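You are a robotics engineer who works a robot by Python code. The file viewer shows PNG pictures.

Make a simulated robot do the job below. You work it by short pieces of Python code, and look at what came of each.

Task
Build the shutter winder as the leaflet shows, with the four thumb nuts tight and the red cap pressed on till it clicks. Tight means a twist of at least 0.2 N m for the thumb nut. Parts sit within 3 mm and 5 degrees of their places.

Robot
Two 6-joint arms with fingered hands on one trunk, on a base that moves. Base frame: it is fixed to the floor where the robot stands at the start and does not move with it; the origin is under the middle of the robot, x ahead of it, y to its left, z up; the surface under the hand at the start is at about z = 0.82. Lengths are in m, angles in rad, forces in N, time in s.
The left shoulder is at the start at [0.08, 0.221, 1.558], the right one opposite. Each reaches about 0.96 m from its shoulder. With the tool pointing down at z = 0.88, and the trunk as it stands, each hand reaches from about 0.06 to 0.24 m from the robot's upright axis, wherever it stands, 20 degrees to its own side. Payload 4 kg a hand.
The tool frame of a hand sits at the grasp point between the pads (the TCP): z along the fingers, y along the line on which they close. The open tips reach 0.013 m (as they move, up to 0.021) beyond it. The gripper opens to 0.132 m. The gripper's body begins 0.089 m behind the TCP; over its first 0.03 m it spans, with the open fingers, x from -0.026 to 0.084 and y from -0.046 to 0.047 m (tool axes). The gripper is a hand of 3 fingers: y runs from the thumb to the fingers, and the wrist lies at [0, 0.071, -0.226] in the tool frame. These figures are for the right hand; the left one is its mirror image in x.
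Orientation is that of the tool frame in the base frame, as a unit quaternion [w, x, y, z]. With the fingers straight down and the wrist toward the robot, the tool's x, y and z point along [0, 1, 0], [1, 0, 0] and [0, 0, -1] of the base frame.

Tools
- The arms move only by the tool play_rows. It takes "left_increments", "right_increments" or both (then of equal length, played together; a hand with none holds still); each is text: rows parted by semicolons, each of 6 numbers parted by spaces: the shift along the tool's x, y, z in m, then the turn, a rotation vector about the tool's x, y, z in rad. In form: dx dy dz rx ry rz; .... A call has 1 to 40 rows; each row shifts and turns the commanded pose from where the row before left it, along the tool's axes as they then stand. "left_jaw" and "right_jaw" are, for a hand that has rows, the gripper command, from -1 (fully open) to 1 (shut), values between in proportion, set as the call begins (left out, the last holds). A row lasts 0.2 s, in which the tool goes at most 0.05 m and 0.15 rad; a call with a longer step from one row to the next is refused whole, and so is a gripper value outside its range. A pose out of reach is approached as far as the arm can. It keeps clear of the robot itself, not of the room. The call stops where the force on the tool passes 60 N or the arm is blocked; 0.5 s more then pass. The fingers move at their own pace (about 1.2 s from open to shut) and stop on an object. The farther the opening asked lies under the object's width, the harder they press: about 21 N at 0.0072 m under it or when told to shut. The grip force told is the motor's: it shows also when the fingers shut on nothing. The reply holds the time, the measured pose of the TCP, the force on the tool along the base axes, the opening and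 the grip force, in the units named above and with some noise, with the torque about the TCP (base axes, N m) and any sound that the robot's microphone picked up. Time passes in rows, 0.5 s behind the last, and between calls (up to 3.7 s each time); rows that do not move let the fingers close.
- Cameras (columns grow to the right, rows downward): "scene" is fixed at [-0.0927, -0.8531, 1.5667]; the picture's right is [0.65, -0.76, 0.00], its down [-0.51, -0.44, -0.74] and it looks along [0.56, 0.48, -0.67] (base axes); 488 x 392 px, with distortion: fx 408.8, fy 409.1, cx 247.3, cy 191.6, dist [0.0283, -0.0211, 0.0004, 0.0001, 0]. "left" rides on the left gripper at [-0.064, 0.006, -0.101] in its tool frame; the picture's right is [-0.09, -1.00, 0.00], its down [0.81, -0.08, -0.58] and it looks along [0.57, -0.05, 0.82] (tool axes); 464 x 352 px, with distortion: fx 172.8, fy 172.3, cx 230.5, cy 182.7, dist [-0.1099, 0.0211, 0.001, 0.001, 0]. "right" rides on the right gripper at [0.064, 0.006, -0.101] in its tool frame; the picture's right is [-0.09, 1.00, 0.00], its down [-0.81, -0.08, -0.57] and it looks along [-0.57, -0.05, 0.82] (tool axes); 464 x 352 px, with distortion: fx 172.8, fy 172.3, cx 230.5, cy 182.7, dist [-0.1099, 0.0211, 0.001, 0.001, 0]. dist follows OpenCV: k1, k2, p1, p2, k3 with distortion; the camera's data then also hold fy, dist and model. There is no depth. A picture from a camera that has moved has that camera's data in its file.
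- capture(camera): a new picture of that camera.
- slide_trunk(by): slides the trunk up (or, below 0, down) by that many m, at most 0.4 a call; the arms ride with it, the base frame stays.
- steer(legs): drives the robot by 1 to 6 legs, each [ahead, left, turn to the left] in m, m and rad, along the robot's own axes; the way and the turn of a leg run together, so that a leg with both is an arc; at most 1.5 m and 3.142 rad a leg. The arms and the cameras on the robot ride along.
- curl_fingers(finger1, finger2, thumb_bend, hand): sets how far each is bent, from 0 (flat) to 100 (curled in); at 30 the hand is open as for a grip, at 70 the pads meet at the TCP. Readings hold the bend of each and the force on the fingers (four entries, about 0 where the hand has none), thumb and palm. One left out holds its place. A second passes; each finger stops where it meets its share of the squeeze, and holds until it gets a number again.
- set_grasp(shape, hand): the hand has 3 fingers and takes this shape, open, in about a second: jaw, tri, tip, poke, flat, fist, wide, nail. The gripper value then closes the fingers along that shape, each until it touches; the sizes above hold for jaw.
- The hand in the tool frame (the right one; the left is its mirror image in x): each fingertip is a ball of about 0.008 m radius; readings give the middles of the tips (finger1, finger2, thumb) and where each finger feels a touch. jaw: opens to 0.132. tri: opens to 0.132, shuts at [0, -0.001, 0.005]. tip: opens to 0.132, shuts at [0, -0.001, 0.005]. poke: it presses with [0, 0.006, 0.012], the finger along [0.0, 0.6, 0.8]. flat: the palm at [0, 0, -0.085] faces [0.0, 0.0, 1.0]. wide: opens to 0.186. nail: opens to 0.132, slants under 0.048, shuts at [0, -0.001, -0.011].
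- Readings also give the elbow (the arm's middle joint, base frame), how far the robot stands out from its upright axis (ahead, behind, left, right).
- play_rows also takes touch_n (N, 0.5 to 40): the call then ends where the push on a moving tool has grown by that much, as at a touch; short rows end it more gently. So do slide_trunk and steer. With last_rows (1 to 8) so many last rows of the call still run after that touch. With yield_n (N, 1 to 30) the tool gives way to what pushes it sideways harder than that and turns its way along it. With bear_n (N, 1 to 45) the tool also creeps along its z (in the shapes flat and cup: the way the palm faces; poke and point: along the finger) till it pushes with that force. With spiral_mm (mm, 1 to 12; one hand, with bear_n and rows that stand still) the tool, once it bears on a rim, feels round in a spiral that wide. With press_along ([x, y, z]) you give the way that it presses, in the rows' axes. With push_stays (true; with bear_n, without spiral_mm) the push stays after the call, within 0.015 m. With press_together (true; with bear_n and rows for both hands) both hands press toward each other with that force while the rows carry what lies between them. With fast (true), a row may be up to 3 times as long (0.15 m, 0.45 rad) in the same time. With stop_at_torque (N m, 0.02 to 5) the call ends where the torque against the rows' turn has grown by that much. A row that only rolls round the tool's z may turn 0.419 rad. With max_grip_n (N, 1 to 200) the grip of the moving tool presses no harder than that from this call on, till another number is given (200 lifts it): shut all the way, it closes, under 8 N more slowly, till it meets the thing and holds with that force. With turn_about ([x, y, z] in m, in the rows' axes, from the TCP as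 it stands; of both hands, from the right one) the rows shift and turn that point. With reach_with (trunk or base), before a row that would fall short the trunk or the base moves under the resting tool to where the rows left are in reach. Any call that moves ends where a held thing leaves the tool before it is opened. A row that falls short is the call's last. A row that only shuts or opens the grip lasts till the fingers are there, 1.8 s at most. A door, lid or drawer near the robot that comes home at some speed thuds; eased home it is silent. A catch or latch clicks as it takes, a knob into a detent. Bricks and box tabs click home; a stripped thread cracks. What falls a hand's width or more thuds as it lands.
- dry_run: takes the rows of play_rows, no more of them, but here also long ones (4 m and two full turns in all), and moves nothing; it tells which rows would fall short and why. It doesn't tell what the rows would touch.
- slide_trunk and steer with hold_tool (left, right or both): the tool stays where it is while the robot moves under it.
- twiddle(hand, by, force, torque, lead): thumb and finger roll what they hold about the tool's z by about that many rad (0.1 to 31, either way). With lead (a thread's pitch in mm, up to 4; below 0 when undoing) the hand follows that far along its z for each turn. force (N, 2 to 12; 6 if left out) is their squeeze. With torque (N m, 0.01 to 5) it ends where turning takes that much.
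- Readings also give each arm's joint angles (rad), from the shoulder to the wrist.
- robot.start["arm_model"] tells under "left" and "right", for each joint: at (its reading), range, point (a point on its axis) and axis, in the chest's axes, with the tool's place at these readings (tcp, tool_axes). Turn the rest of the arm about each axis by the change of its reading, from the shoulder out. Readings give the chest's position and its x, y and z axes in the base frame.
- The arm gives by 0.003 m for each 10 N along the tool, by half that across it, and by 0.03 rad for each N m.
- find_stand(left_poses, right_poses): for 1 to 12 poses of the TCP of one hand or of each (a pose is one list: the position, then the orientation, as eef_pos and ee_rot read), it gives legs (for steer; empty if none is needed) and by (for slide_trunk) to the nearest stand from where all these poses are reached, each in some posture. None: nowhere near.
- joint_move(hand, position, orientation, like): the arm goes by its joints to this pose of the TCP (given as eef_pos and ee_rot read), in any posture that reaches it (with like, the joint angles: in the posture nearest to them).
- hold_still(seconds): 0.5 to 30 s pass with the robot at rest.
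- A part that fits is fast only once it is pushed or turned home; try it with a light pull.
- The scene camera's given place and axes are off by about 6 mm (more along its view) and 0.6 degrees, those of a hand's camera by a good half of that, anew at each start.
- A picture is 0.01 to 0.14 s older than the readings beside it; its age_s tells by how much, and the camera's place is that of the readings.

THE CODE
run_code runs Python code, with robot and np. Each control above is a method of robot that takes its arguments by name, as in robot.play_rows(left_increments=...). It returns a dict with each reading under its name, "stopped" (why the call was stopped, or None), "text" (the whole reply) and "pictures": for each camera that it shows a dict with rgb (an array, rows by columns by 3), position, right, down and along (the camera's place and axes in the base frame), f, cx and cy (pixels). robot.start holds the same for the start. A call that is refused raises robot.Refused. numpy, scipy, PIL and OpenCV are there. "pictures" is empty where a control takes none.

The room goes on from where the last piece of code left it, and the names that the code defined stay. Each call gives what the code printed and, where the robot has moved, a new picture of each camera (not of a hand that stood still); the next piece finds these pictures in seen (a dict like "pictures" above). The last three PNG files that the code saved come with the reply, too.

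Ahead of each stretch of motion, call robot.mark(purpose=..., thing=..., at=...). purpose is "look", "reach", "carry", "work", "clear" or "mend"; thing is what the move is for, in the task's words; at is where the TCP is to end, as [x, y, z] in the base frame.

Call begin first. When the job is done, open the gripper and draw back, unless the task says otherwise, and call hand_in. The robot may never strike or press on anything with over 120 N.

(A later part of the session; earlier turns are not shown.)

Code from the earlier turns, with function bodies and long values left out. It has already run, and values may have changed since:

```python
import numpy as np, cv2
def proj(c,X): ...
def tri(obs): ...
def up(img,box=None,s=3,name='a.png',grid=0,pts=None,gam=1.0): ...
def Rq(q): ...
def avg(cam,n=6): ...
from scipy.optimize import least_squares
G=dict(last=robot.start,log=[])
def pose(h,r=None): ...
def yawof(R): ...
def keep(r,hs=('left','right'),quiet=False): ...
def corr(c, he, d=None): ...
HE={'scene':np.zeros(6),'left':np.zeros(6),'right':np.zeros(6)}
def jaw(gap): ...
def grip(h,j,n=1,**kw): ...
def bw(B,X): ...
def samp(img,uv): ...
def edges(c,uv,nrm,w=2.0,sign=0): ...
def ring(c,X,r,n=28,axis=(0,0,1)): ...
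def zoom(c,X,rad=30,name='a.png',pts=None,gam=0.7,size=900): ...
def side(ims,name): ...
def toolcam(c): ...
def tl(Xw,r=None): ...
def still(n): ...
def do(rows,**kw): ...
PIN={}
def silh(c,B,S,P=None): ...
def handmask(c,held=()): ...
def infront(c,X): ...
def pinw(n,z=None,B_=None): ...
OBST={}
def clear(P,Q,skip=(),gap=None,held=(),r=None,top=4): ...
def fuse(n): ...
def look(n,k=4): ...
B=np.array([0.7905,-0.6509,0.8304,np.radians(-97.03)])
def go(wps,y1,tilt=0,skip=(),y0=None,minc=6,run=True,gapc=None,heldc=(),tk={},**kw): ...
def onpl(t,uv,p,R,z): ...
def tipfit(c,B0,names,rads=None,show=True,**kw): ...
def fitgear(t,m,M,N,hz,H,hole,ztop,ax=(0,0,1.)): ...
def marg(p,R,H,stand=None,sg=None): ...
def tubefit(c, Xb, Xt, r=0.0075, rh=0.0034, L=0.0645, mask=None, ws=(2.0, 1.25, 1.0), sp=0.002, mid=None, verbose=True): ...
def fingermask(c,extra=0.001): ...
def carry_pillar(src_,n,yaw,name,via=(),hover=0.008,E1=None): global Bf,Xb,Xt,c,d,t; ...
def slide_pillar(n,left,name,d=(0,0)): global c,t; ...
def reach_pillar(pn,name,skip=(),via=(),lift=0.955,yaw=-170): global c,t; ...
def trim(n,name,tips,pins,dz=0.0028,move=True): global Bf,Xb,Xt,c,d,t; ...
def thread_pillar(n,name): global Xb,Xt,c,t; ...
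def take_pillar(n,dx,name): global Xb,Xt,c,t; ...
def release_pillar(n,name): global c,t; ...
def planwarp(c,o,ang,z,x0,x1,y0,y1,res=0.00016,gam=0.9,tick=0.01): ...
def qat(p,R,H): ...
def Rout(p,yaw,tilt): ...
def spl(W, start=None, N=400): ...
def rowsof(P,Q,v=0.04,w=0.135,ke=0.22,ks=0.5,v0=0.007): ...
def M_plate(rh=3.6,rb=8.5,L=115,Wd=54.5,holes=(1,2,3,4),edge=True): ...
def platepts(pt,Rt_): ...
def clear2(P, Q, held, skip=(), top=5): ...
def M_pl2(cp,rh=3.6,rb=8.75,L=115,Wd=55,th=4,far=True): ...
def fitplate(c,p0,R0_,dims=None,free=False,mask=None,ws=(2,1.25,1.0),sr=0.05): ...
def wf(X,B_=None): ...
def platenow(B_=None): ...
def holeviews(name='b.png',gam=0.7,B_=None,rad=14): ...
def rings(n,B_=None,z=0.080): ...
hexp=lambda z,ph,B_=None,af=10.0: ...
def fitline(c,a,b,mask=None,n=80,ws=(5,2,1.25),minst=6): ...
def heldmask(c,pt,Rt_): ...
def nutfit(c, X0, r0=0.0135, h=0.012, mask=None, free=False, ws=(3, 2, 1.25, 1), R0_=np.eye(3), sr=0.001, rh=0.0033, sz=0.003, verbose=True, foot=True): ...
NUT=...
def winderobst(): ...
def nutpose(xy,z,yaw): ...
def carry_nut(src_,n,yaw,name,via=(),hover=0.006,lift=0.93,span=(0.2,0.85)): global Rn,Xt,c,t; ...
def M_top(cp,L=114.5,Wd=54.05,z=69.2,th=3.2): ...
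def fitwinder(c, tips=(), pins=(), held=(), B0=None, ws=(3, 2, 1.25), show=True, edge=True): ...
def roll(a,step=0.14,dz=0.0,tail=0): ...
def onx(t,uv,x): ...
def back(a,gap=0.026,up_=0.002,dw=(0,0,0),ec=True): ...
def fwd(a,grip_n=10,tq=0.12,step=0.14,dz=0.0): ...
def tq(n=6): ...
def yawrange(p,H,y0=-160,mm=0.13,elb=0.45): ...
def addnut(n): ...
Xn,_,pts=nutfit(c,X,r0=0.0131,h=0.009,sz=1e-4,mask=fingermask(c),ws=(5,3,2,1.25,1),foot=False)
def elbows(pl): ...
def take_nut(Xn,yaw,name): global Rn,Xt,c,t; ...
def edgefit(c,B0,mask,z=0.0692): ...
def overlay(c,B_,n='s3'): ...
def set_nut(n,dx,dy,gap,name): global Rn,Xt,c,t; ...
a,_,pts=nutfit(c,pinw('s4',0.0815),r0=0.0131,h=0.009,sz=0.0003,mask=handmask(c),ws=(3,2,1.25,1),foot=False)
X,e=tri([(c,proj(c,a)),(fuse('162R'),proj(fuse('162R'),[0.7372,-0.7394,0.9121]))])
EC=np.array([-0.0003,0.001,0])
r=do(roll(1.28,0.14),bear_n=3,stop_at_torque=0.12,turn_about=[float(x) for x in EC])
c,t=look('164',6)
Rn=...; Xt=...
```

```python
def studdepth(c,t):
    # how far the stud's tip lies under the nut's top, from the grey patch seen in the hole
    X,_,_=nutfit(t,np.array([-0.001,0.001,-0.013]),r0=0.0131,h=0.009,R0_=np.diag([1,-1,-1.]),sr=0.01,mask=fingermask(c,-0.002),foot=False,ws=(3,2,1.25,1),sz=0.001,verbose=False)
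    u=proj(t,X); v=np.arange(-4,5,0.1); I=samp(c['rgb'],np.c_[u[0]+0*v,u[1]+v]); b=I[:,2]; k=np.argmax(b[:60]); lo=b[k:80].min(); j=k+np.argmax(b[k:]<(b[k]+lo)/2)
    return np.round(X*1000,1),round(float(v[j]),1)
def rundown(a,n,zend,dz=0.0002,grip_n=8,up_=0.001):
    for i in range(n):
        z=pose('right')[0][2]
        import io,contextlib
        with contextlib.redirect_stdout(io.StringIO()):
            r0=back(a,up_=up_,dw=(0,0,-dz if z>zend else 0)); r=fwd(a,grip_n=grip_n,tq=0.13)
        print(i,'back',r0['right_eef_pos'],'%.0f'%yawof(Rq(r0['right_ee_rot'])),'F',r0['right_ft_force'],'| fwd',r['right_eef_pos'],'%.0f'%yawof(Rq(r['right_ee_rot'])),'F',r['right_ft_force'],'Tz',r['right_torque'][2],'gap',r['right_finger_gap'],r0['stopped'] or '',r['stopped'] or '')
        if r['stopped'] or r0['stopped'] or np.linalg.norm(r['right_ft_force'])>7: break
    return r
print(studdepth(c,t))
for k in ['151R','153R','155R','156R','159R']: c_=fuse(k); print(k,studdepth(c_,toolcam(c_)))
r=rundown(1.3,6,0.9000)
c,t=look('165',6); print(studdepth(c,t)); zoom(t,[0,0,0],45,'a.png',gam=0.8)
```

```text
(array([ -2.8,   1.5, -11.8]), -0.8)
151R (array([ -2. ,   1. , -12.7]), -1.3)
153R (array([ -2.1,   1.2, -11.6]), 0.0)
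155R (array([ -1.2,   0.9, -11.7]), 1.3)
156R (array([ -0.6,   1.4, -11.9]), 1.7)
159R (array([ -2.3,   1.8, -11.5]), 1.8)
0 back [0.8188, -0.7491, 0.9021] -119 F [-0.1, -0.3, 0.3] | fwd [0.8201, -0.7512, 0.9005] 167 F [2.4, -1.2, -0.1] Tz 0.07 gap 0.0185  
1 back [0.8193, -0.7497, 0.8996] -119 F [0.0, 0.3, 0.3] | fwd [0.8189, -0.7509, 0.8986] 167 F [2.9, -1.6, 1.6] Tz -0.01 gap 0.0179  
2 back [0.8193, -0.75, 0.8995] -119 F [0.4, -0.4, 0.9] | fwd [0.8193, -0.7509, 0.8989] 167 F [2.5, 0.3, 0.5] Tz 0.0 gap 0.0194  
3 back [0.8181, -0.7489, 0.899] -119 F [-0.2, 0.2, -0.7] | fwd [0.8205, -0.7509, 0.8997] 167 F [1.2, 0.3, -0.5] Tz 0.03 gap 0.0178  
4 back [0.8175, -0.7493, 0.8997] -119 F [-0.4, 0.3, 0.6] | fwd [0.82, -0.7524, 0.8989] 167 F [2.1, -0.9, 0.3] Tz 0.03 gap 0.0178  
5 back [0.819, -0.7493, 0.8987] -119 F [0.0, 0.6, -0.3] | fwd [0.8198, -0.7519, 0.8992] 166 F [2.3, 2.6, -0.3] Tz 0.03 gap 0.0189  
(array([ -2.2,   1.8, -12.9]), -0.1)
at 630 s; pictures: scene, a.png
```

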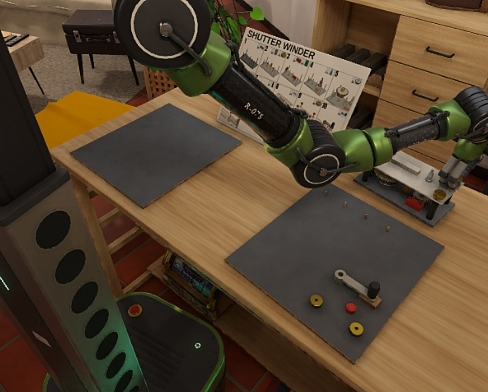

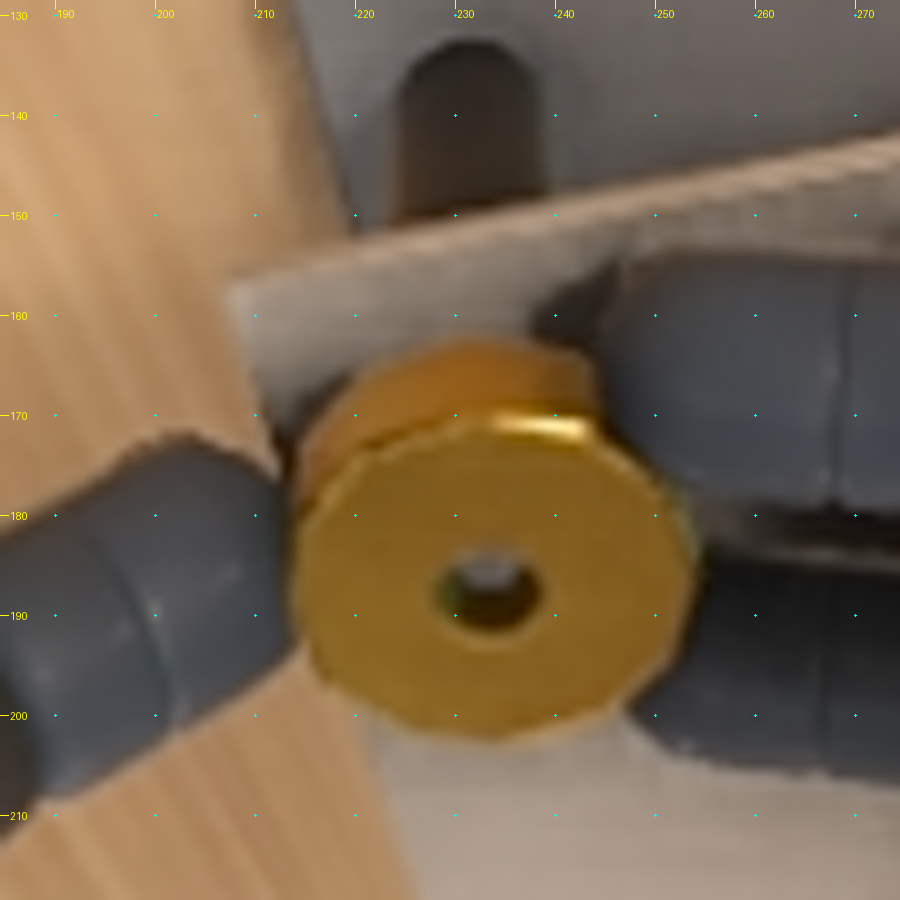

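```python
r=rundown(1.3,7,0.9000)
c,t=look('166',6); print(studdepth(c,t)); zoom(t,[0,0,0],45,'a.png',gam=0.8)
```

```text
0 back [0.8191, -0.7486, 0.9012] -119 F [0.4, 0.0, 1.0] | fwd [0.8194, -0.7512, 0.8998] 166 F [1.4, -1.6, 1.7] Tz 0.06 gap 0.0178  
1 back [0.8175, -0.7495, 0.9] -119 F [0.1, 0.2, 0.8] | fwd [0.8195, -0.7505, 0.8991] 166 F [1.6, 0.6, 0.2] Tz 0.05 gap 0.0188  
2 back [0.8173, -0.7488, 0.8987] -119 F [0.1, -0.7, 1.3] | fwd [0.8197, -0.7508, 0.899] 166 F [1.6, -0.1, 0.0] Tz 0.03 gap 0.0194  
3 back [0.8188, -0.7495, 0.9001] -119 F [-0.8, 0.0, -0.2] | fwd [0.8187, -0.7507, 0.8996] 166 F [1.6, 0.1, 0.1] Tz 0.02 gap 0.0178  
4 back [0.8202, -0.7492, 0.899] -119 F [0.3, -0.4, -1.1] | fwd [0.8196, -0.7517, 0.8996] 166 F [1.5, -0.8, 0.0] Tz 0.02 gap 0.0192  
5 back [0.8197, -0.7489, 0.8998] -119 F [-0.3, 0.5, -0.1] | fwd [0.8189, -0.7512, 0.8989] 166 F [1.7, -2.1, -0.7] Tz 0.0 gap 0.0182  
6 back [0.8197, -0.75, 0.9007] -119 F [0.3, 0.3, 0.3] | fwd [0.8189, -0.7506, 0.9009] 166 F [1.7, 0.1, 1.9] Tz 0.03 gap 0.0193  
(array([ -1.7,   1.2, -11.9]), 1.4)
at 673 s; pictures: scene, a.png
```

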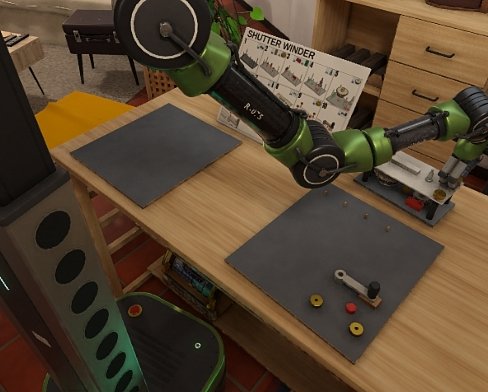

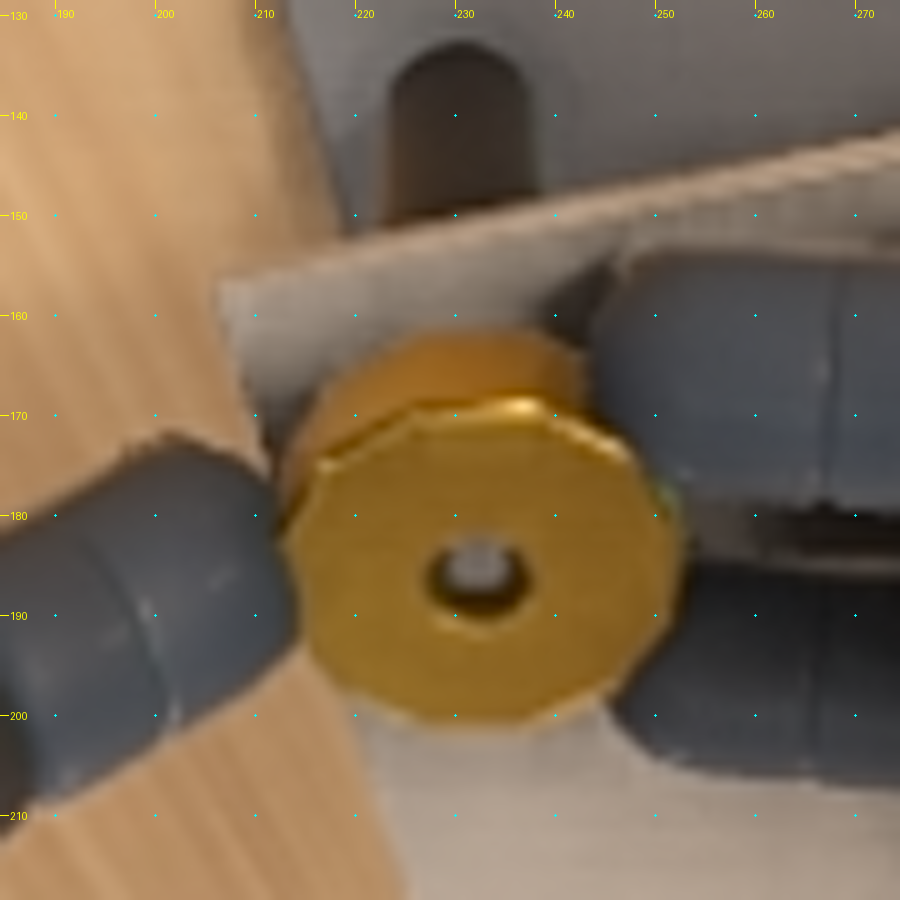

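```python
def seat(a,n,grip_n=20,tqs=0.2,up_=0.001):
    import io,contextlib
    for i in range(n):
        with contextlib.redirect_stdout(io.StringIO()):
            r0=back(a,up_=up_); r=fwd(a,grip_n=grip_n,tq=tqs)
        print(i,'back',r0['right_eef_pos'],'%.0f'%yawof(Rq(r0['right_ee_rot'])),'F',r0['right_ft_force'],'| fwd',r['right_eef_pos'],'%.0f'%yawof(Rq(r['right_ee_rot'])),'F',r['right_ft_force'],'Tz',r['right_torque'][2],'gap',r['right_finger_gap'],r['right_finger_force'],r0['stopped'] or '',r['stopped'] or '')
        if r['stopped'] or r0['stopped'] or np.linalg.norm(r['right_ft_force'])>7.5 or r['right_torque'][2]>0.2: break
    print(r['right_fingertips'],r.get('right_touch')); return r
r=seat(1.3,4)
c,t=look('167',6); print(studdepth(c,t)); zoom(t,[0,0,0],45,'a.png',gam=0.8)
```

```text
0 back [0.8182, -0.7486, 0.8984] -119 F [0.3, -0.4, 0.6] | fwd [0.8206, -0.7512, 0.8985] 166 F [1.7, 0.8, -0.4] Tz 0.03 gap 0.0187 20.2  
1 back [0.8185, -0.7478, 0.901] -119 F [0.7, 0.9, 0.2] | fwd [0.8197, -0.7505, 0.8995] 167 F [3.2, 0.7, -0.6] Tz 0.16 gap 0.018 19.8  
2 back [0.8199, -0.749, 0.9] -119 F [0.0, 0.6, -0.8] | fwd [0.8177, -0.7514, 0.8998] -153 F [2.9, 0.4, -0.4] Tz 0.17 gap 0.018 19.5  stopped in row 7 (right hand): the torque grew by the amount asked; the commanded pose is now the measured one
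[[0.0116, 0.0138, -0.0123], [-0.0117, 0.0164, -0.0118], [0.0009, -0.0167, -0.0132]] [[0.0078, 0.0111, -0.0119], [-0.0085, 0.0117, -0.0118], [0.0001, -0.0104, -0.0127]]
(array([ -3.1,   1.3, -11.6]), 1.4)
at 691 s; pictures: scene, right, a.png
```

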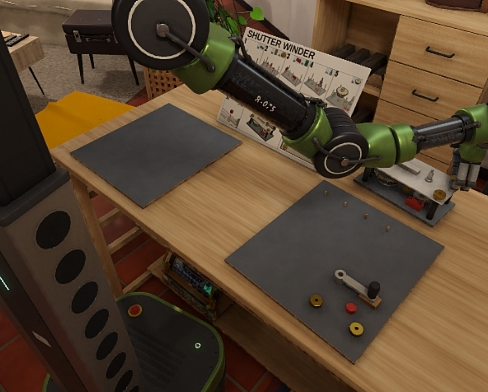

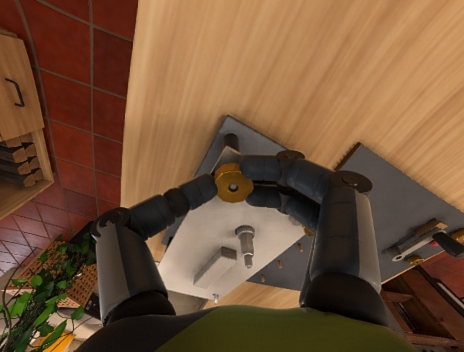

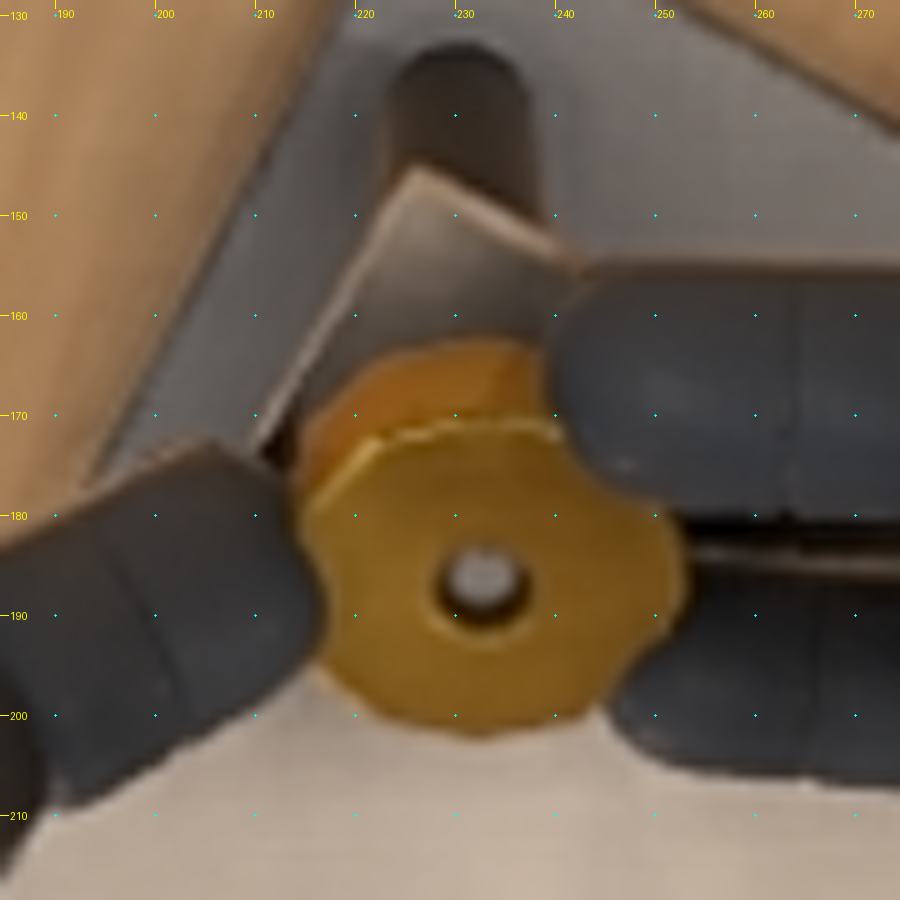

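```python
r=do(roll(0.32,0.04),stop_at_torque=0.2); print('  ',r['right_fingertips'],r.get('right_touch'))
T=tq(4)
c,t=look('168',6); zoom(t,[0,0,0],45,'a.png',gam=0.8)
```

```text
t 695.2 stopped: None
  right [ 0.8194 -0.7516  0.8996] yaw -170.2 z [-0.0035  0.0082 -1.    ] F [0.1, -3.0, -0.5] T [0.02, 0.01, 0.31] gap 0.018 grip 20.0 ff [15.1, 9.3, 0.0, 0.0, 16.4, 0.0]
  > right joints allow a turn about the tool's z of: [0.524, -1.047]
   [[0.0116, 0.0138, -0.0123], [-0.0117, 0.0164, -0.0118], [0.0009, -0.0167, -0.0132]] [[0.0076, 0.0113, -0.0125], [-0.0075, 0.0129, -0.0118], [0.0001, -0.011, -0.013]]
  torque [0.035 0.    0.332] z: [0.32 0.33 0.32 0.36] F [-0.86 -3.72  0.15]
at 697 s; pictures: scene, right, a.png
```

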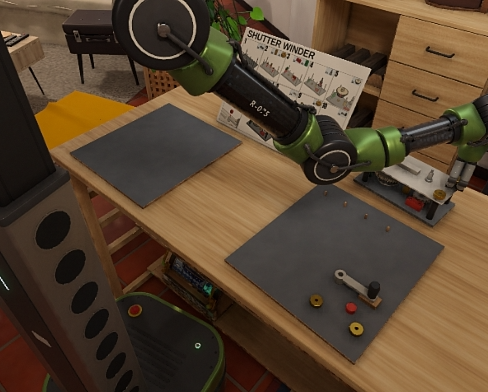

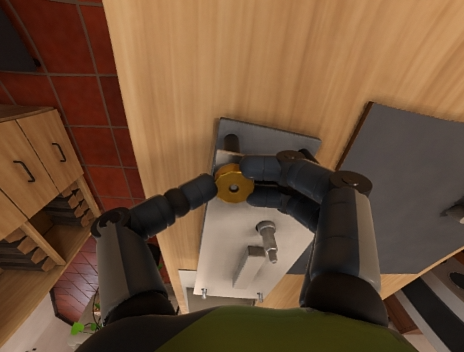

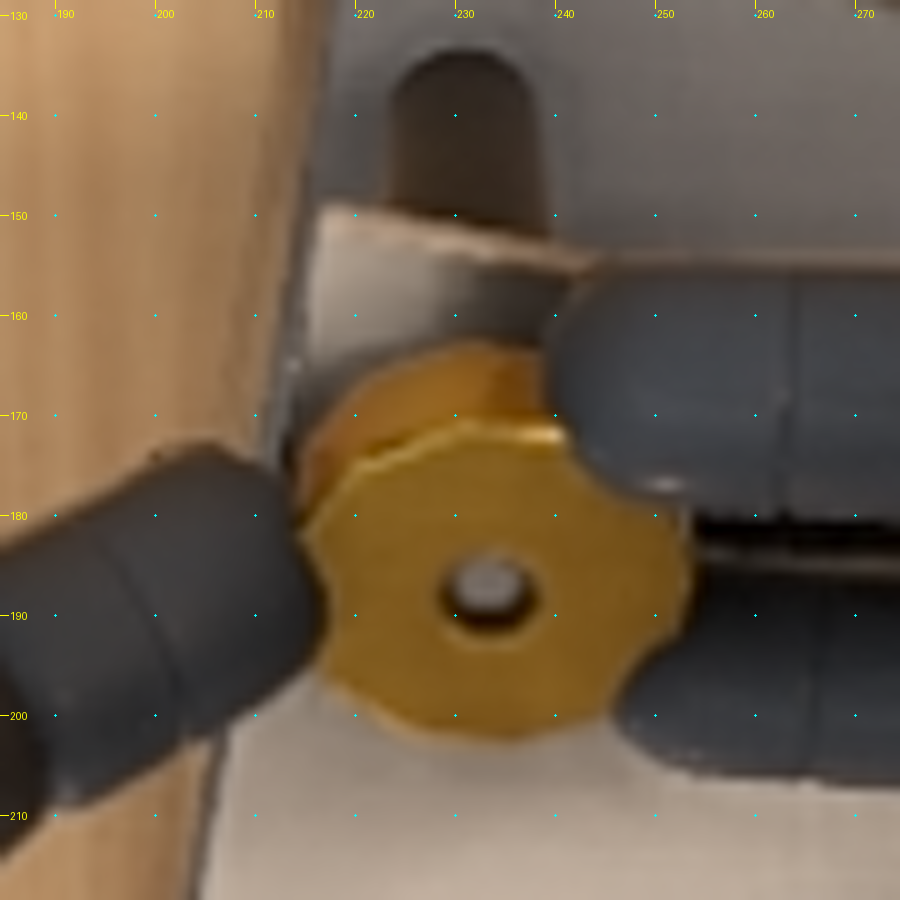

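```python
addnut('s3')
ims=[]
for k in ['138R','147R','157R','167R']:
    c_=fuse(k); ims.append(zoom(c_,[0.425,-0.715,0.85],40,None,size=480,gam=0.6))
side(ims[:2],'a.png'); side(ims[2:],'b.png')
cs=corr(avg('scene',12),HE['scene']); zoom(cs,[0.42,-0.715,0.85],35,'c.png',size=980,gam=0.6)
```

```text
at 697 s; pictures: a.png, b.png, c.png
```

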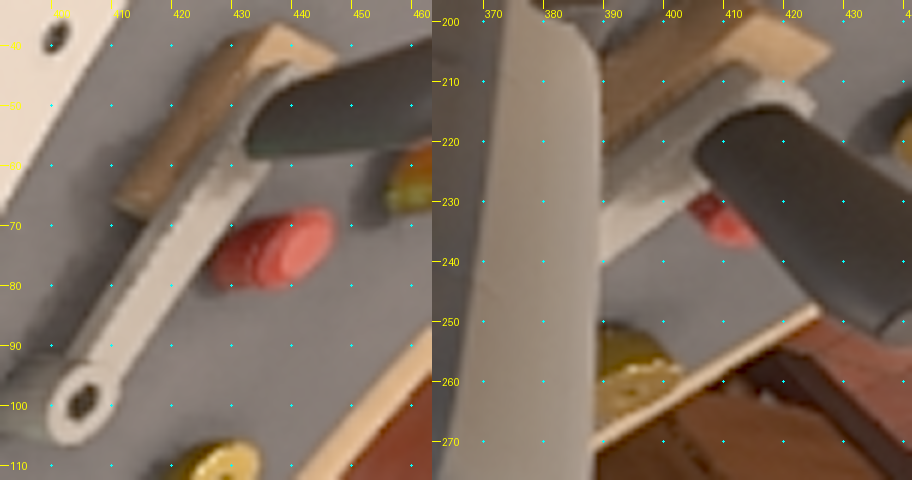

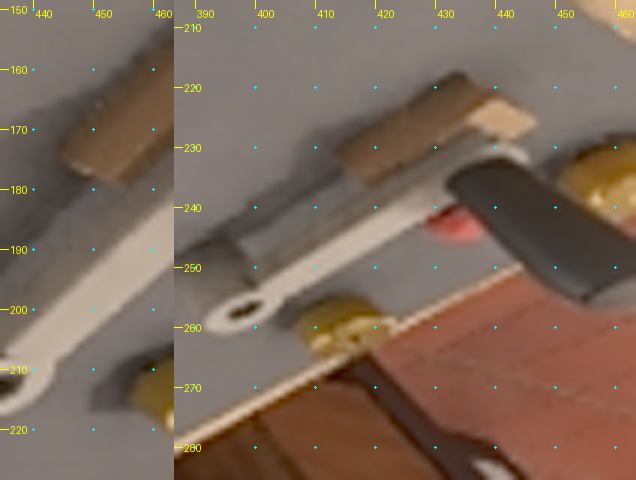

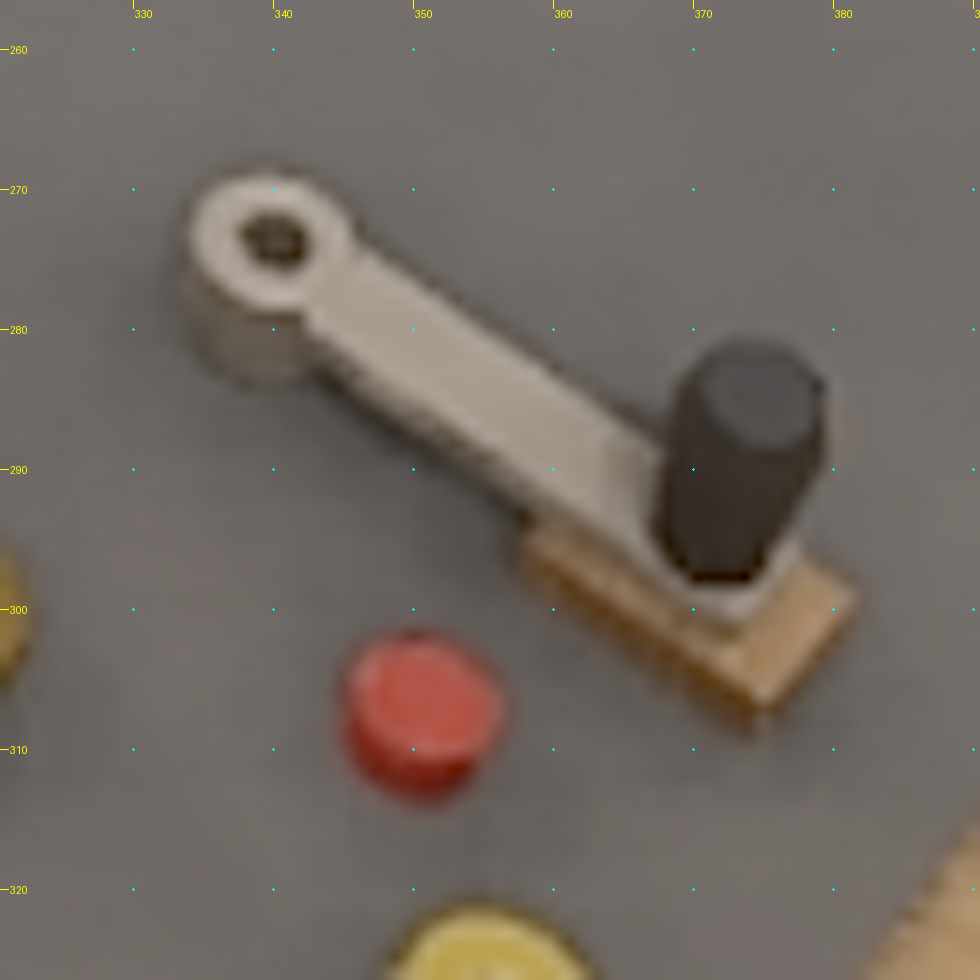

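```python
c8,c67,c9,c47=fuse('138R'),fuse('167R'),fuse('139R'),fuse('147R')
HUB,e=tri([(cs,(340.1,273.7)),(c8,(405.3,99.2)),(c67,(397.8,257.2)),(c9,(117,195.5))]); print('hub',HUB,e)
CAP,e=tri([(cs,(350.8,306.3)),(c8,(440.8,73.5))]); print('cap',CAP,e)
KB,e=tri([(cs,(372,295.3)),(c67,(437.5,235.5)),(c47,(413.5,220.5))]); print('knob foot',KB,e)
KT,e=tri([(cs,(374.8,284.7)),(c67,(459.5,253.5))]); print('knob top',KT,e)
OBST['crankknob']=(KT[0],KT[1],0.012,0.826,KT[2]+0.002); OBST['crankhub']=(HUB[0],HUB[1],0.013,0.826,HUB[2]); OBST['cap']=(CAP[0],CAP[1],0.011,0.826,CAP[2])
for i,u in enumerate((0.25,0.5,0.75)): q=HUB+(KB-HUB)*u; OBST['arm%d'%i]=(q[0],q[1],0.011,0.826,HUB[2])
# truer finger capsules for the nail shape
def handcaps(r,extra=0.0):
    T=np.array(r['right_fingertips']); nail=r['right_shape']=='nail'; out=[]
    for i,t in enumerate(T):
        sg=1 if i<2 else -1; x=[0.012,-0.012,0][i]; y=abs(t[1]) if t[1]*sg>0 else 0
        if nail and y<0.04:
            dip,pip=((y+0.021,-0.014),(0.046+0.45*y,-0.044)) if i<2 else ((y+0.016,-0.026),(0.050+0.5*y,-0.049))
        else:
            dip=(np.interp(y,[.006,.022,.074],[.023,.037,.068]),np.interp(y,[.006,.022,.074],[-.008,-.013,-.019])); pip=(np.interp(y,[.006,.022,.074],[.038,.047,.057]),np.interp(y,[.006,.022,.074],[-.038,-.044,-.050]))
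            if i==2: pip=(pip[0]+0.003,pip[1]+0.002)
        a=np.array([x,sg*y,t[2]]); b=np.array([x,sg*dip[0],dip[1]]); cc=np.array([x,sg*pip[0],pip[1]]); d=np.array([x,sg*0.028,-0.095])
        out+=[(a,b,0.0085+extra),(b,cc,0.0105+extra),(cc,d,0.0125+extra)]
    return out
for n in ['n3','n4']:
    for y in (-150,-160,-170,-180,-190,-200,-210,-220):
        p_,R_=nutpose(NUT[n],0.827,y); print(n,y,float(marg(p_,R_,1.46)),float(marg(p_+[0,0,0.11],R_,1.46)),[a for a in clear([p_],[R_],skip=(n,),gap=0.037,top=4) if a[0]!='table'])
```

```text
hub [ 0.4392 -0.6671  0.8464] [array([0.28, 0.2 ]), array([0.37, 0.65]), array([-0.12, -0.05]), array([ 1.01, -0.14])]
cap [ 0.3911 -0.7222  0.8382] [array([0.56, 0.21]), array([-0.42,  0.75])]
knob foot [ 0.4346 -0.7407  0.8481] [array([-0.71, -0.7 ]), array([ 0.  , -0.34]), array([ 1.23, -0.84])]
knob top [ 0.4354 -0.7401  0.881 ] [array([-0.08, -0.07]), array([ 0.11, -0.09])]
n3 -150 0.17 -0.29 [('crankhub', 28.9), ('arm0', 42.4), ('n4', 42.4)]
n3 -160 0.2 0.03 [('crankhub', 21.7), ('arm0', 34.5), ('cap', 48.3)]
n3 -170 0.2 0.14 [('crankhub', 16.2), ('arm0', 27.0), ('arm1', 40.4)]
n3 -180 0.2 0.2 [('crankhub', 13.4), ('arm0', 20.7), ('arm1', 32.6)]
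n3 -190 0.21 0.21 [('crankhub', 13.6), ('arm0', 16.9), ('arm1', 26.0)]
n3 -200 0.22 0.23 [('arm0', 16.3), ('crankhub', 16.9), ('arm1', 21.8)]
n3 -210 0.25 0.25 [('arm0', 19.0), ('arm1', 20.7), ('cap', 21.5)]
n3 -220 0.29 0.29 [('cap', 15.9), ('crankknob', 23.0), ('arm1', 23.0)]
n4 -150 0.15 -0.35 [('cap', -0.8), ('crankknob', 7.0), ('arm2', 18.6)]
n4 -160 0.17 0.01 [('crankknob', -2.6), ('cap', 2.1), ('arm2', 17.1)]
n4 -170 0.17 0.11 [('crankknob', -7.8), ('cap', 6.6), ('arm2', 18.9)]
n4 -180 0.16 0.17 [('crankknob', -4.5), ('cap', 11.7), ('arm2', 23.7)]
n4 -190 0.17 0.17 [('crankknob', 4.5), ('cap', 16.8), ('arm2', 30.6)]
n4 -200 0.18 0.18 [('crankknob', 15.2), ('cap', 21.6), ('arm2', 38.5)]
n4 -210 0.2 0.2 [('cap', 26.4), ('crankknob', 26.5), ('n3', 44.1)]
n4 -220 0.23 0.23 [('cap', 28.3), ('n3', 36.3), ('crankknob', 37.0)]
at 697 s; pictures: none, as the robot has not moved
```

```python
p0=pose('right')[0]
robot.mark(purpose='clear',thing='thumb nut',at=[float(x) for x in p0+[0,0,0.085]])
r=grip('right',jaw(0.036),1)
r=keep(robot.slide_trunk(by=0.085),('right',)); print(r['chest position'])
G['yaw']=-170
def reach_nut(n,yaw,name,via,skip=(),span=(0.15,0.85)):
    global c,t,Xn
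    pg,Rg=nutpose(NUT[n],0.855,yaw)
    robot.mark(purpose='reach',thing='thumb nut',at=[float(x) for x in np.r_[pg[:2],0.828]])
    r=go(list(via)+[pg],yaw,skip=(n,)+tuple(skip),tk=dict(span=span),minc=8); print(r['right_elbow'],r['right_joint angles'])
    c,t=look(name); X=np.r_[NUT[n],0.8396]
    Xn,_,pts=nutfit(c,X,r0=0.0131,h=0.009,sz=1e-4,mask=fingermask(c),ws=(5,3,2,1.25,1),foot=False); print(tl(Xn)*1000)
    up(c,None,2,'a.png',pts=pts,gam=0.8)
reach_nut('n3',-178,'169',[(np.array([0.50,-0.665,0.94]),0.05),(np.r_[NUT['n3']+[0.008,0],0.905],0.025)])
```

```text
t 698.6 stopped: None
  right [ 0.8197 -0.7496  0.898 ] yaw -170.6 z [-0.0002  0.0028 -1.    ] F [0.3, 0.2, -0.2] T [0.01, -0.02, 0.0] gap 0.0367 grip 0.0 ff [0.1, 0.0, 0.1, 0.1, 0.0, 0.0]
  > right joints allow a turn about the tool's z of: [0.524, -1.047]
t 700.2 stopped: None
  right [ 0.819  -0.7509  0.9838] yaw -170.6 z [-0.0018  0.0041 -1.    ] F [0.3, 0.4, -0.9] T [0.01, 0.0, 0.01] gap 0.0364 grip 0.1 ff [0.0, 0.0, 0.0, 0.1, 0.0, 0.1]
[0.1408, -0.2017, 1.454]
  clear [('table', 29.8), ('crankhub', 31.9), ('arm0', 37.4), ('arm1', 46.5), ('cap', 50.6)]
  check right rows 20 minmargin 0.21 endmargin 0.21 maxerr 0.0000 maxdq 0.15 q [ 1.66 -0.32  0.    1.98  0.69 -1.59  1.69]
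t 705.5 stopped: None
  right [ 0.3599 -0.662   0.8533] yaw -177.9 z [ 0.0001 -0.0028 -1.    ] F [0.6, 0.1, 0.3] T [0.01, 0.02, 0.01] gap 0.0364 grip 0.1 ff [0.0, 0.1, 0.0, 0.0, 0.0, 0.1]
  > right joints allow a turn about the tool's z of: [1.047, -0.698]
  err right [ 1.7009 -1.0523 -1.7   ] mm [-0.162  -0.0028  0.1068] deg
[0.2541, -0.3233, 1.0851] [1.662, -0.316, 0.0, 1.976, 0.696, -1.593, 1.681]
  nut top [ 357.5 -660.7  839.6] r,h [13.1  9. ] axis [-0. -0.] n 76 med 0.68
[-1.0662  3.1723 13.339 ]
at 705 s; pictures: scene, right, left, a.png
```

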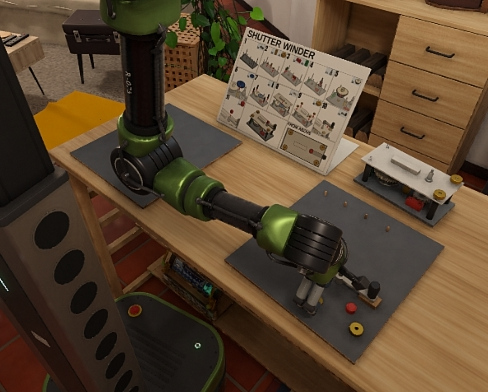

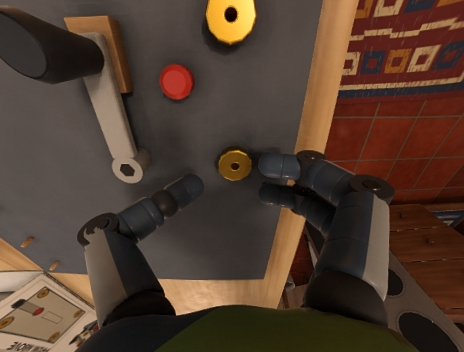

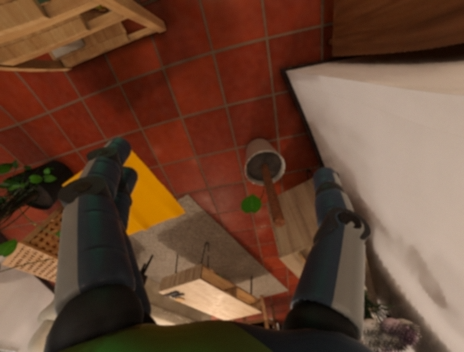

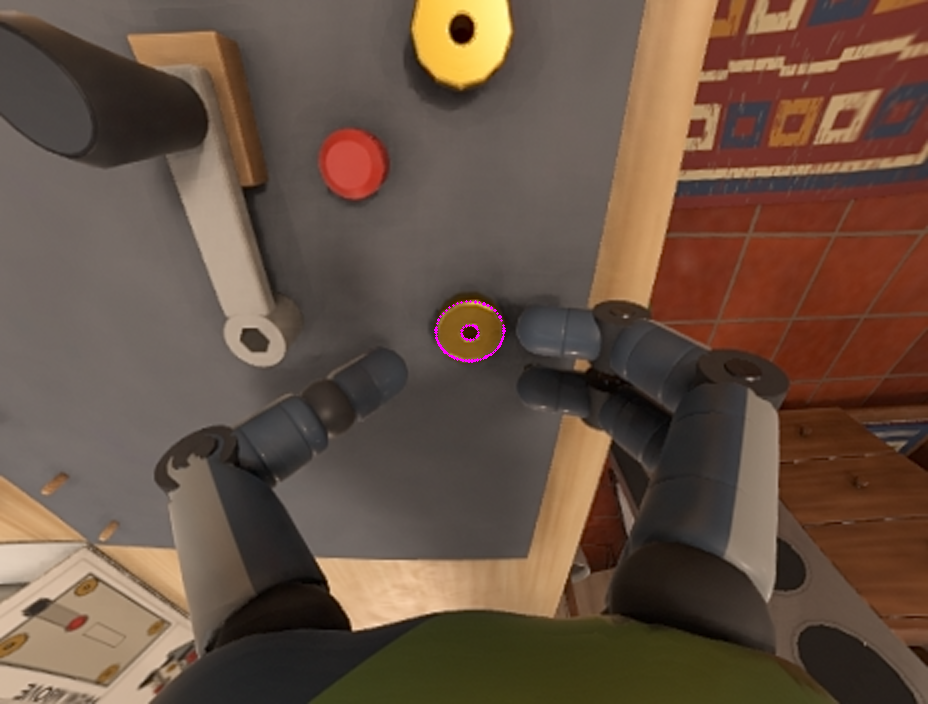

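```python
take_nut(Xn,-178,'170')
r=G['last']; assert 0.016<r['right_finger_gap']<0.022 and abs(Xt[0])<0.003
carry_nut('n3','s2',-92,'171',via=[(np.array([0.62,-0.61,0.945]),0.06),(np.array([0.80,-0.567,0.945]),0.025)],lift=0.915,span=(0.4,0.95))
up(c,(150,95,320,265),6,'b.png',pts=overlay(c,B),gam=0.7,grid=10)
print(tl(pinw('s2'))*1000,G['last']['right_joint angles'])
```

```text
check right rows 4 minmargin 0.21 endmargin 0.21 maxerr 0.0000 maxdq 0.02 q [ 1.65 -0.31  0.    1.9   0.69 -1.54  1.65]
  elbow [[0.248, -0.322, 1.088], [0.248, -0.322, 1.088], [0.248, -0.323, 1.088], [0.248, -0.323, 1.088]] min z 1.088
  check right rows 4 minmargin 0.21 endmargin 0.21 maxerr 0.0000 maxdq 0.02 q [ 1.65 -0.31  0.    1.9   0.69 -1.54  1.65]
t 706.6 stopped: None
  right [ 0.3574 -0.6592  0.8315] yaw -177.9 z [ 0. -0. -1.] F [0.4, 0.9, -0.6] T [-0.01, 0.02, 0.02] gap 0.0364 grip 0.0 ff [0.0, 0.0, 0.0, 0.0, 0.0, 0.1]
  > right joints allow a turn about the tool's z of: [1.047, -0.698]
  err right [-1.02    1.4793  0.5   ] mm [ 0.     -0.      0.1068] deg
t 707.7 stopped: None
  right [ 0.3563 -0.6594  0.8273] yaw -177.9 z [ 0. -0. -1.] F [0.2, 0.4, 0.9] T [0.03, 0.0, 0.01] gap 0.0364 grip 0.0 ff [0.1, 0.0, 0.0, 0.0, 0.3, 0.0]
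  > right joints allow a turn about the tool's z of: [1.047, -0.698]
[[0.012, 0.0258, -0.0106], [-0.0119, 0.0269, -0.0103], [0.0007, -0.0283, -0.0123]] None
t 709.4 stopped: None
  right [ 0.3568 -0.6597  0.8267] yaw -177.9 z [ 0. -0. -1.] F [-0.1, 0.2, 0.6] T [-0.02, 0.0, 0.02] gap 0.0187 grip 6.0 ff [2.5, 2.1, 0.0, 0.0, 5.5, 0.0]
  > right joints allow a turn about the tool's z of: [1.047, -0.698]
[[0.0119, 0.0176, -0.011], [-0.0116, 0.0152, -0.0115], [0.0005, -0.0178, -0.0126]] [[0.0067, 0.0127, -0.0115], [-0.0073, 0.0089, -0.011], [0.0001, -0.0122, -0.0114]] [70.0, 71.0, 49.0]
  nut top [ -0.1   1.2 -13.5] r,h [13.1  9. ] axis [0.7 1. ] n 60 med 0.69
  clear [('table', -3.2), ('tp0', 13.9), ('tc1', 13.9), ('tc7', 13.9), ('tp1', 17.1)]
  check right rows 26 minmargin 0.14 endmargin 0.31 maxerr 0.0000 maxdq 0.13 q [ 0.57  0.78  0.    0.68  0.66 -1.7   1.24]
t 716.0 stopped: None
  right [ 0.8422 -0.5643  0.9167] yaw -92.2 z [ 0.0061  0.0039 -1.    ] F [0.4, -0.5, 0.0] T [0.0, -0.01, -0.02] gap 0.0187 grip 7.3 ff [3.0, 2.5, 0.0, 0.0, 5.0, 0.1]
  > right joints allow a turn about the tool's z of: [1.571, -0.524]
  err right [ 0.2401 -4.0013  0.509 ] mm [ 0.2231 -0.3477 -0.177 ] deg
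[[0.0119, 0.0176, -0.011], [-0.0116, 0.0152, -0.0115], [-0.0001, -0.0178, -0.0123]] [[0.0078, 0.0128, -0.0109], [-0.0072, 0.01, -0.0116], [0.0014, -0.011, -0.0119]]
  nut top [ -0.4   1.2 -12.5] r,h [13.25 10.  ] axis [-1.8  0.5] n 46 med 0.45
[-0.9364 -2.4371  6.8266] [0.585, 0.742, 0.0, 0.764, 0.665, -1.735, 1.258]
at 716 s; pictures: scene, right, a.png, b.png
```

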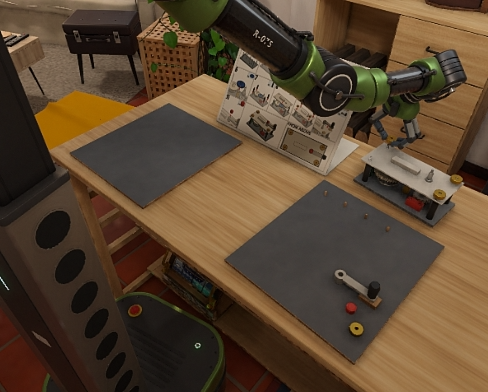

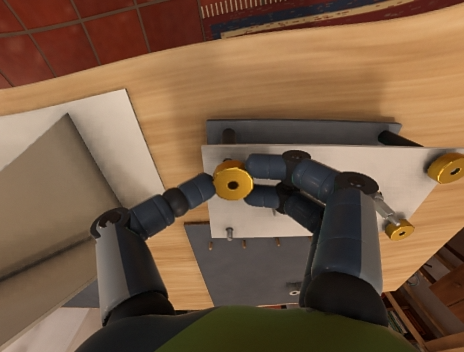

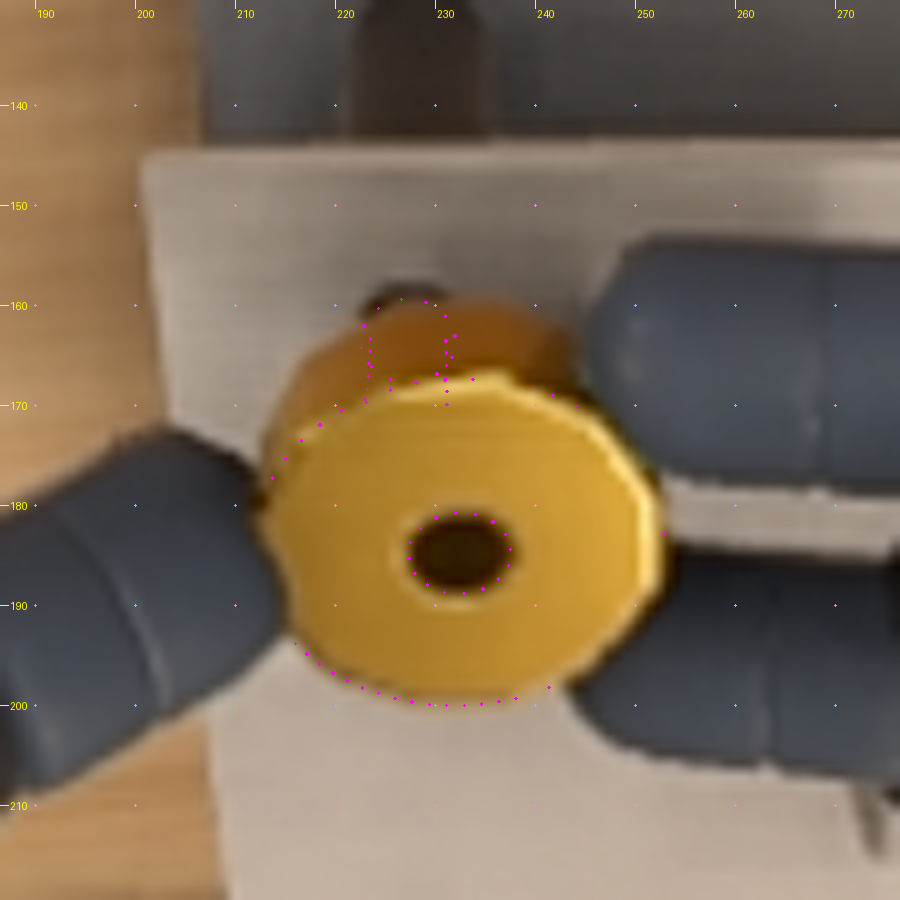

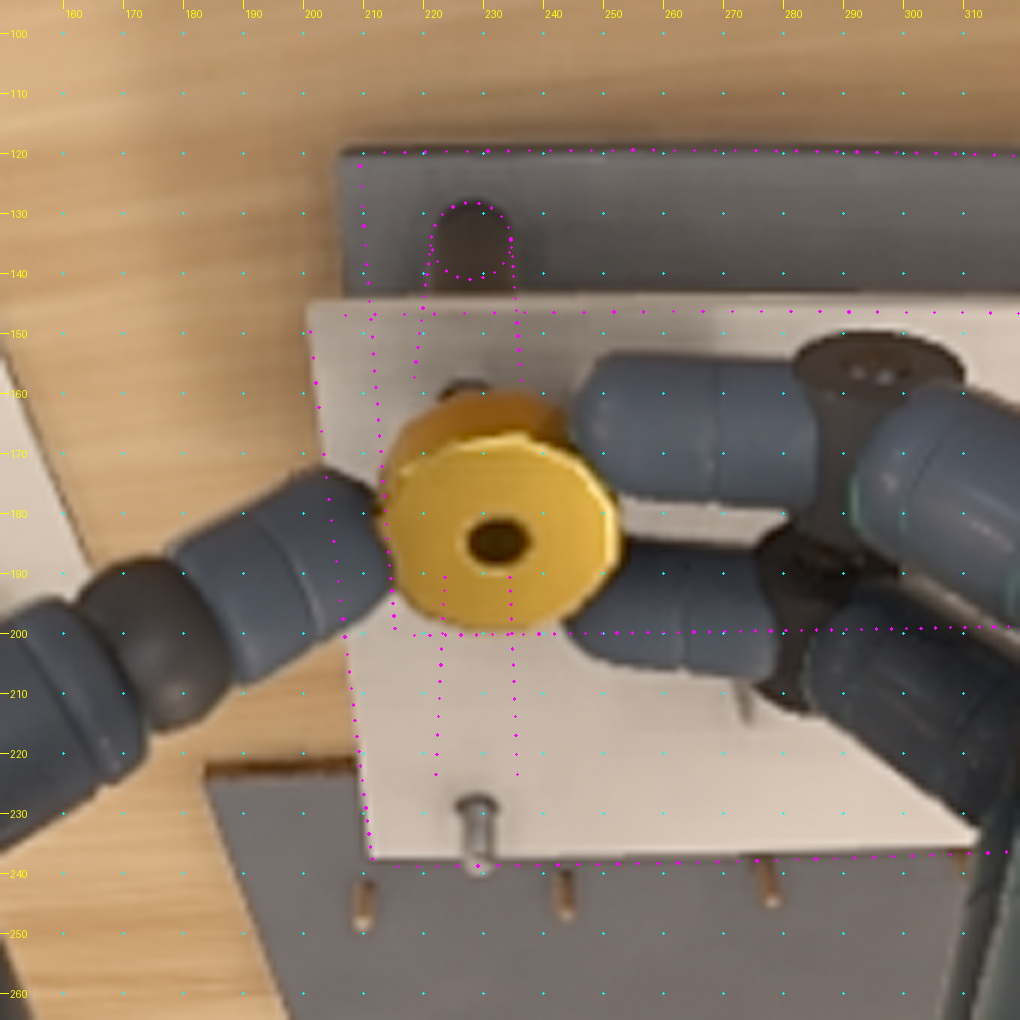

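```python
r=do('-0.0007 -0.0018 0.0017 0 0 0; -0.0007 -0.0017 0.0018 0 0 0; '+still(1))
c,t=look('172',6)
Xt,Rn,pts=nutfit(t,np.array([0,0.001,-0.0135]),r0=0.0131,h=0.009,R0_=np.diag([1,-1,-1.]),sr=0.05,mask=fingermask(c,-0.002),foot=False,ws=(3,2,1.25,1),sz=0.0003)
def pillarfit(c,n,held,B0=None,sz=0.0007,extra={}):
    # shift of the winder from the pillars' outlines and feet that are in view
    B0=np.array(B if B0 is None else B0); ok=handmask(c,held); P=dict(PIN); x=np.zeros(3)
    for k in n: P[k]=PIN[k][:3]+[0.0075]
    top=np.zeros(c['rgb'].shape[:2],np.uint8); O=np.vstack([np.linspace(p_,q_,30) for p_,q_ in [((-.117,-.058,.068),(.115,-.058,.068)),((.115,-.058,.068),(.115,.058,.068)),((.115,.058,.068),(-.117,.058,.068)),((-.117,.058,.068),(-.117,-.058,.068))]])
    O=bw(B0,O); cv2.fillPoly(top,[np.round(proj(c,O[infront(c,O)])).astype(np.int32)],1); top=cv2.dilate(top,np.ones((5,5),np.uint8))
    S=[(k,sd,z) for k in n for z in np.arange(0.002,0.06,0.002) for sd in (-1,1)]
    def geo(x):
        B_=B0+np.r_[x,0]; W=[silh(c,B_,S,P)]; D=[np.tile([0,0,1.],(len(S),1))]
        for k in n:
            q=pinw(k,0,B_); v=c['position']-q; a=np.arctan2(v[1],v[0])+np.radians(np.linspace(-75,75,16))
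            W.append(q+0.0075*np.c_[np.cos(a),np.sin(a),0*a]); D.append(np.c_[-np.sin(a),np.cos(a),0*a])
        return np.vstack(W),np.vstack(D)
    for w in (3,2,1.25):
        W,D=geo(x); uv=proj(c,W); tg=proj(c,W+0.0005*D)-uv; nr=np.c_[tg[:,1],-tg[:,0]]; nr/=np.linalg.norm(nr,axis=1,keepdims=True)
        e,st=edges(c,uv,nr,w); u=np.clip(np.round(uv).astype(int),0,[463,351]); k_=(st>4)&ok(uv)&infront(c,W)&(top[u[:,1],u[:,0]]==0)
        def f(x):
            d=((proj(c,geo(x)[0][k_])-e[k_])*nr[k_]).sum(1)/0.5
            return np.r_[np.sign(d)*np.sqrt(np.log1p(d*d)),np.ravel([(proj(c,pinw(m,z,B0+np.r_[x,0]))-np.array(uv_))/0.3 for (m,z),uv_ in extra.items()]),x/[0.003,0.003,sz]]
        s=least_squares(f,x,x_scale=0.001); x=s.x
    Bf=B0+np.r_[x,0]; print('  pillars: d',wf(Bf[:3]),'n',k_.sum(),'sd',np.round(np.sqrt(np.diag(np.linalg.inv(s.jac.T@s.jac)))*1000,2)); return Bf,proj(c,geo(x)[0][k_])
Bf,pts2=pillarfit(c,['s2','s3'],[(Xt,Xt+[0,0,0.012],0.016)])
print(tl(pinw('s2',B_=Bf))*1000,tl(pinw('s2'))*1000)
up(c,(190,115,280,245),8,'a.png',pts=np.vstack([pts,pts2,ring(c,pinw('s2',0.0692,Bf),0.00375,16),ring(c,pinw('s1',B_=Bf),0.0023,10)]),gam=0.7,grid=10)
```

```text
t 717.0 stopped: None
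  right [ 0.8414 -0.5607  0.9142] yaw -92.3 z [ 0.008   0.0018 -1.    ] F [0.2, 0.2, -0.7] T [-0.01, 0.04, 0.02] gap 0.0187 grip 6.7 ff [3.0, 2.6, 0.0, 0.0, 5.0, 0.0]
  > right joints allow a turn about the tool's z of: [1.571, -0.524]
  nut top [  0.2   1.2 -13.3] r,h [13.1  9. ] axis [-1.7 -0.3] n 57 med 0.54
  pillars: d [ 0.41  1.17 -0.58] n 68 sd [0.13 0.16 0.28]
[1.4075 1.1853 4.0733] [0.2822 0.6805 3.489 ]
at 717 s; pictures: scene, right, a.png
```

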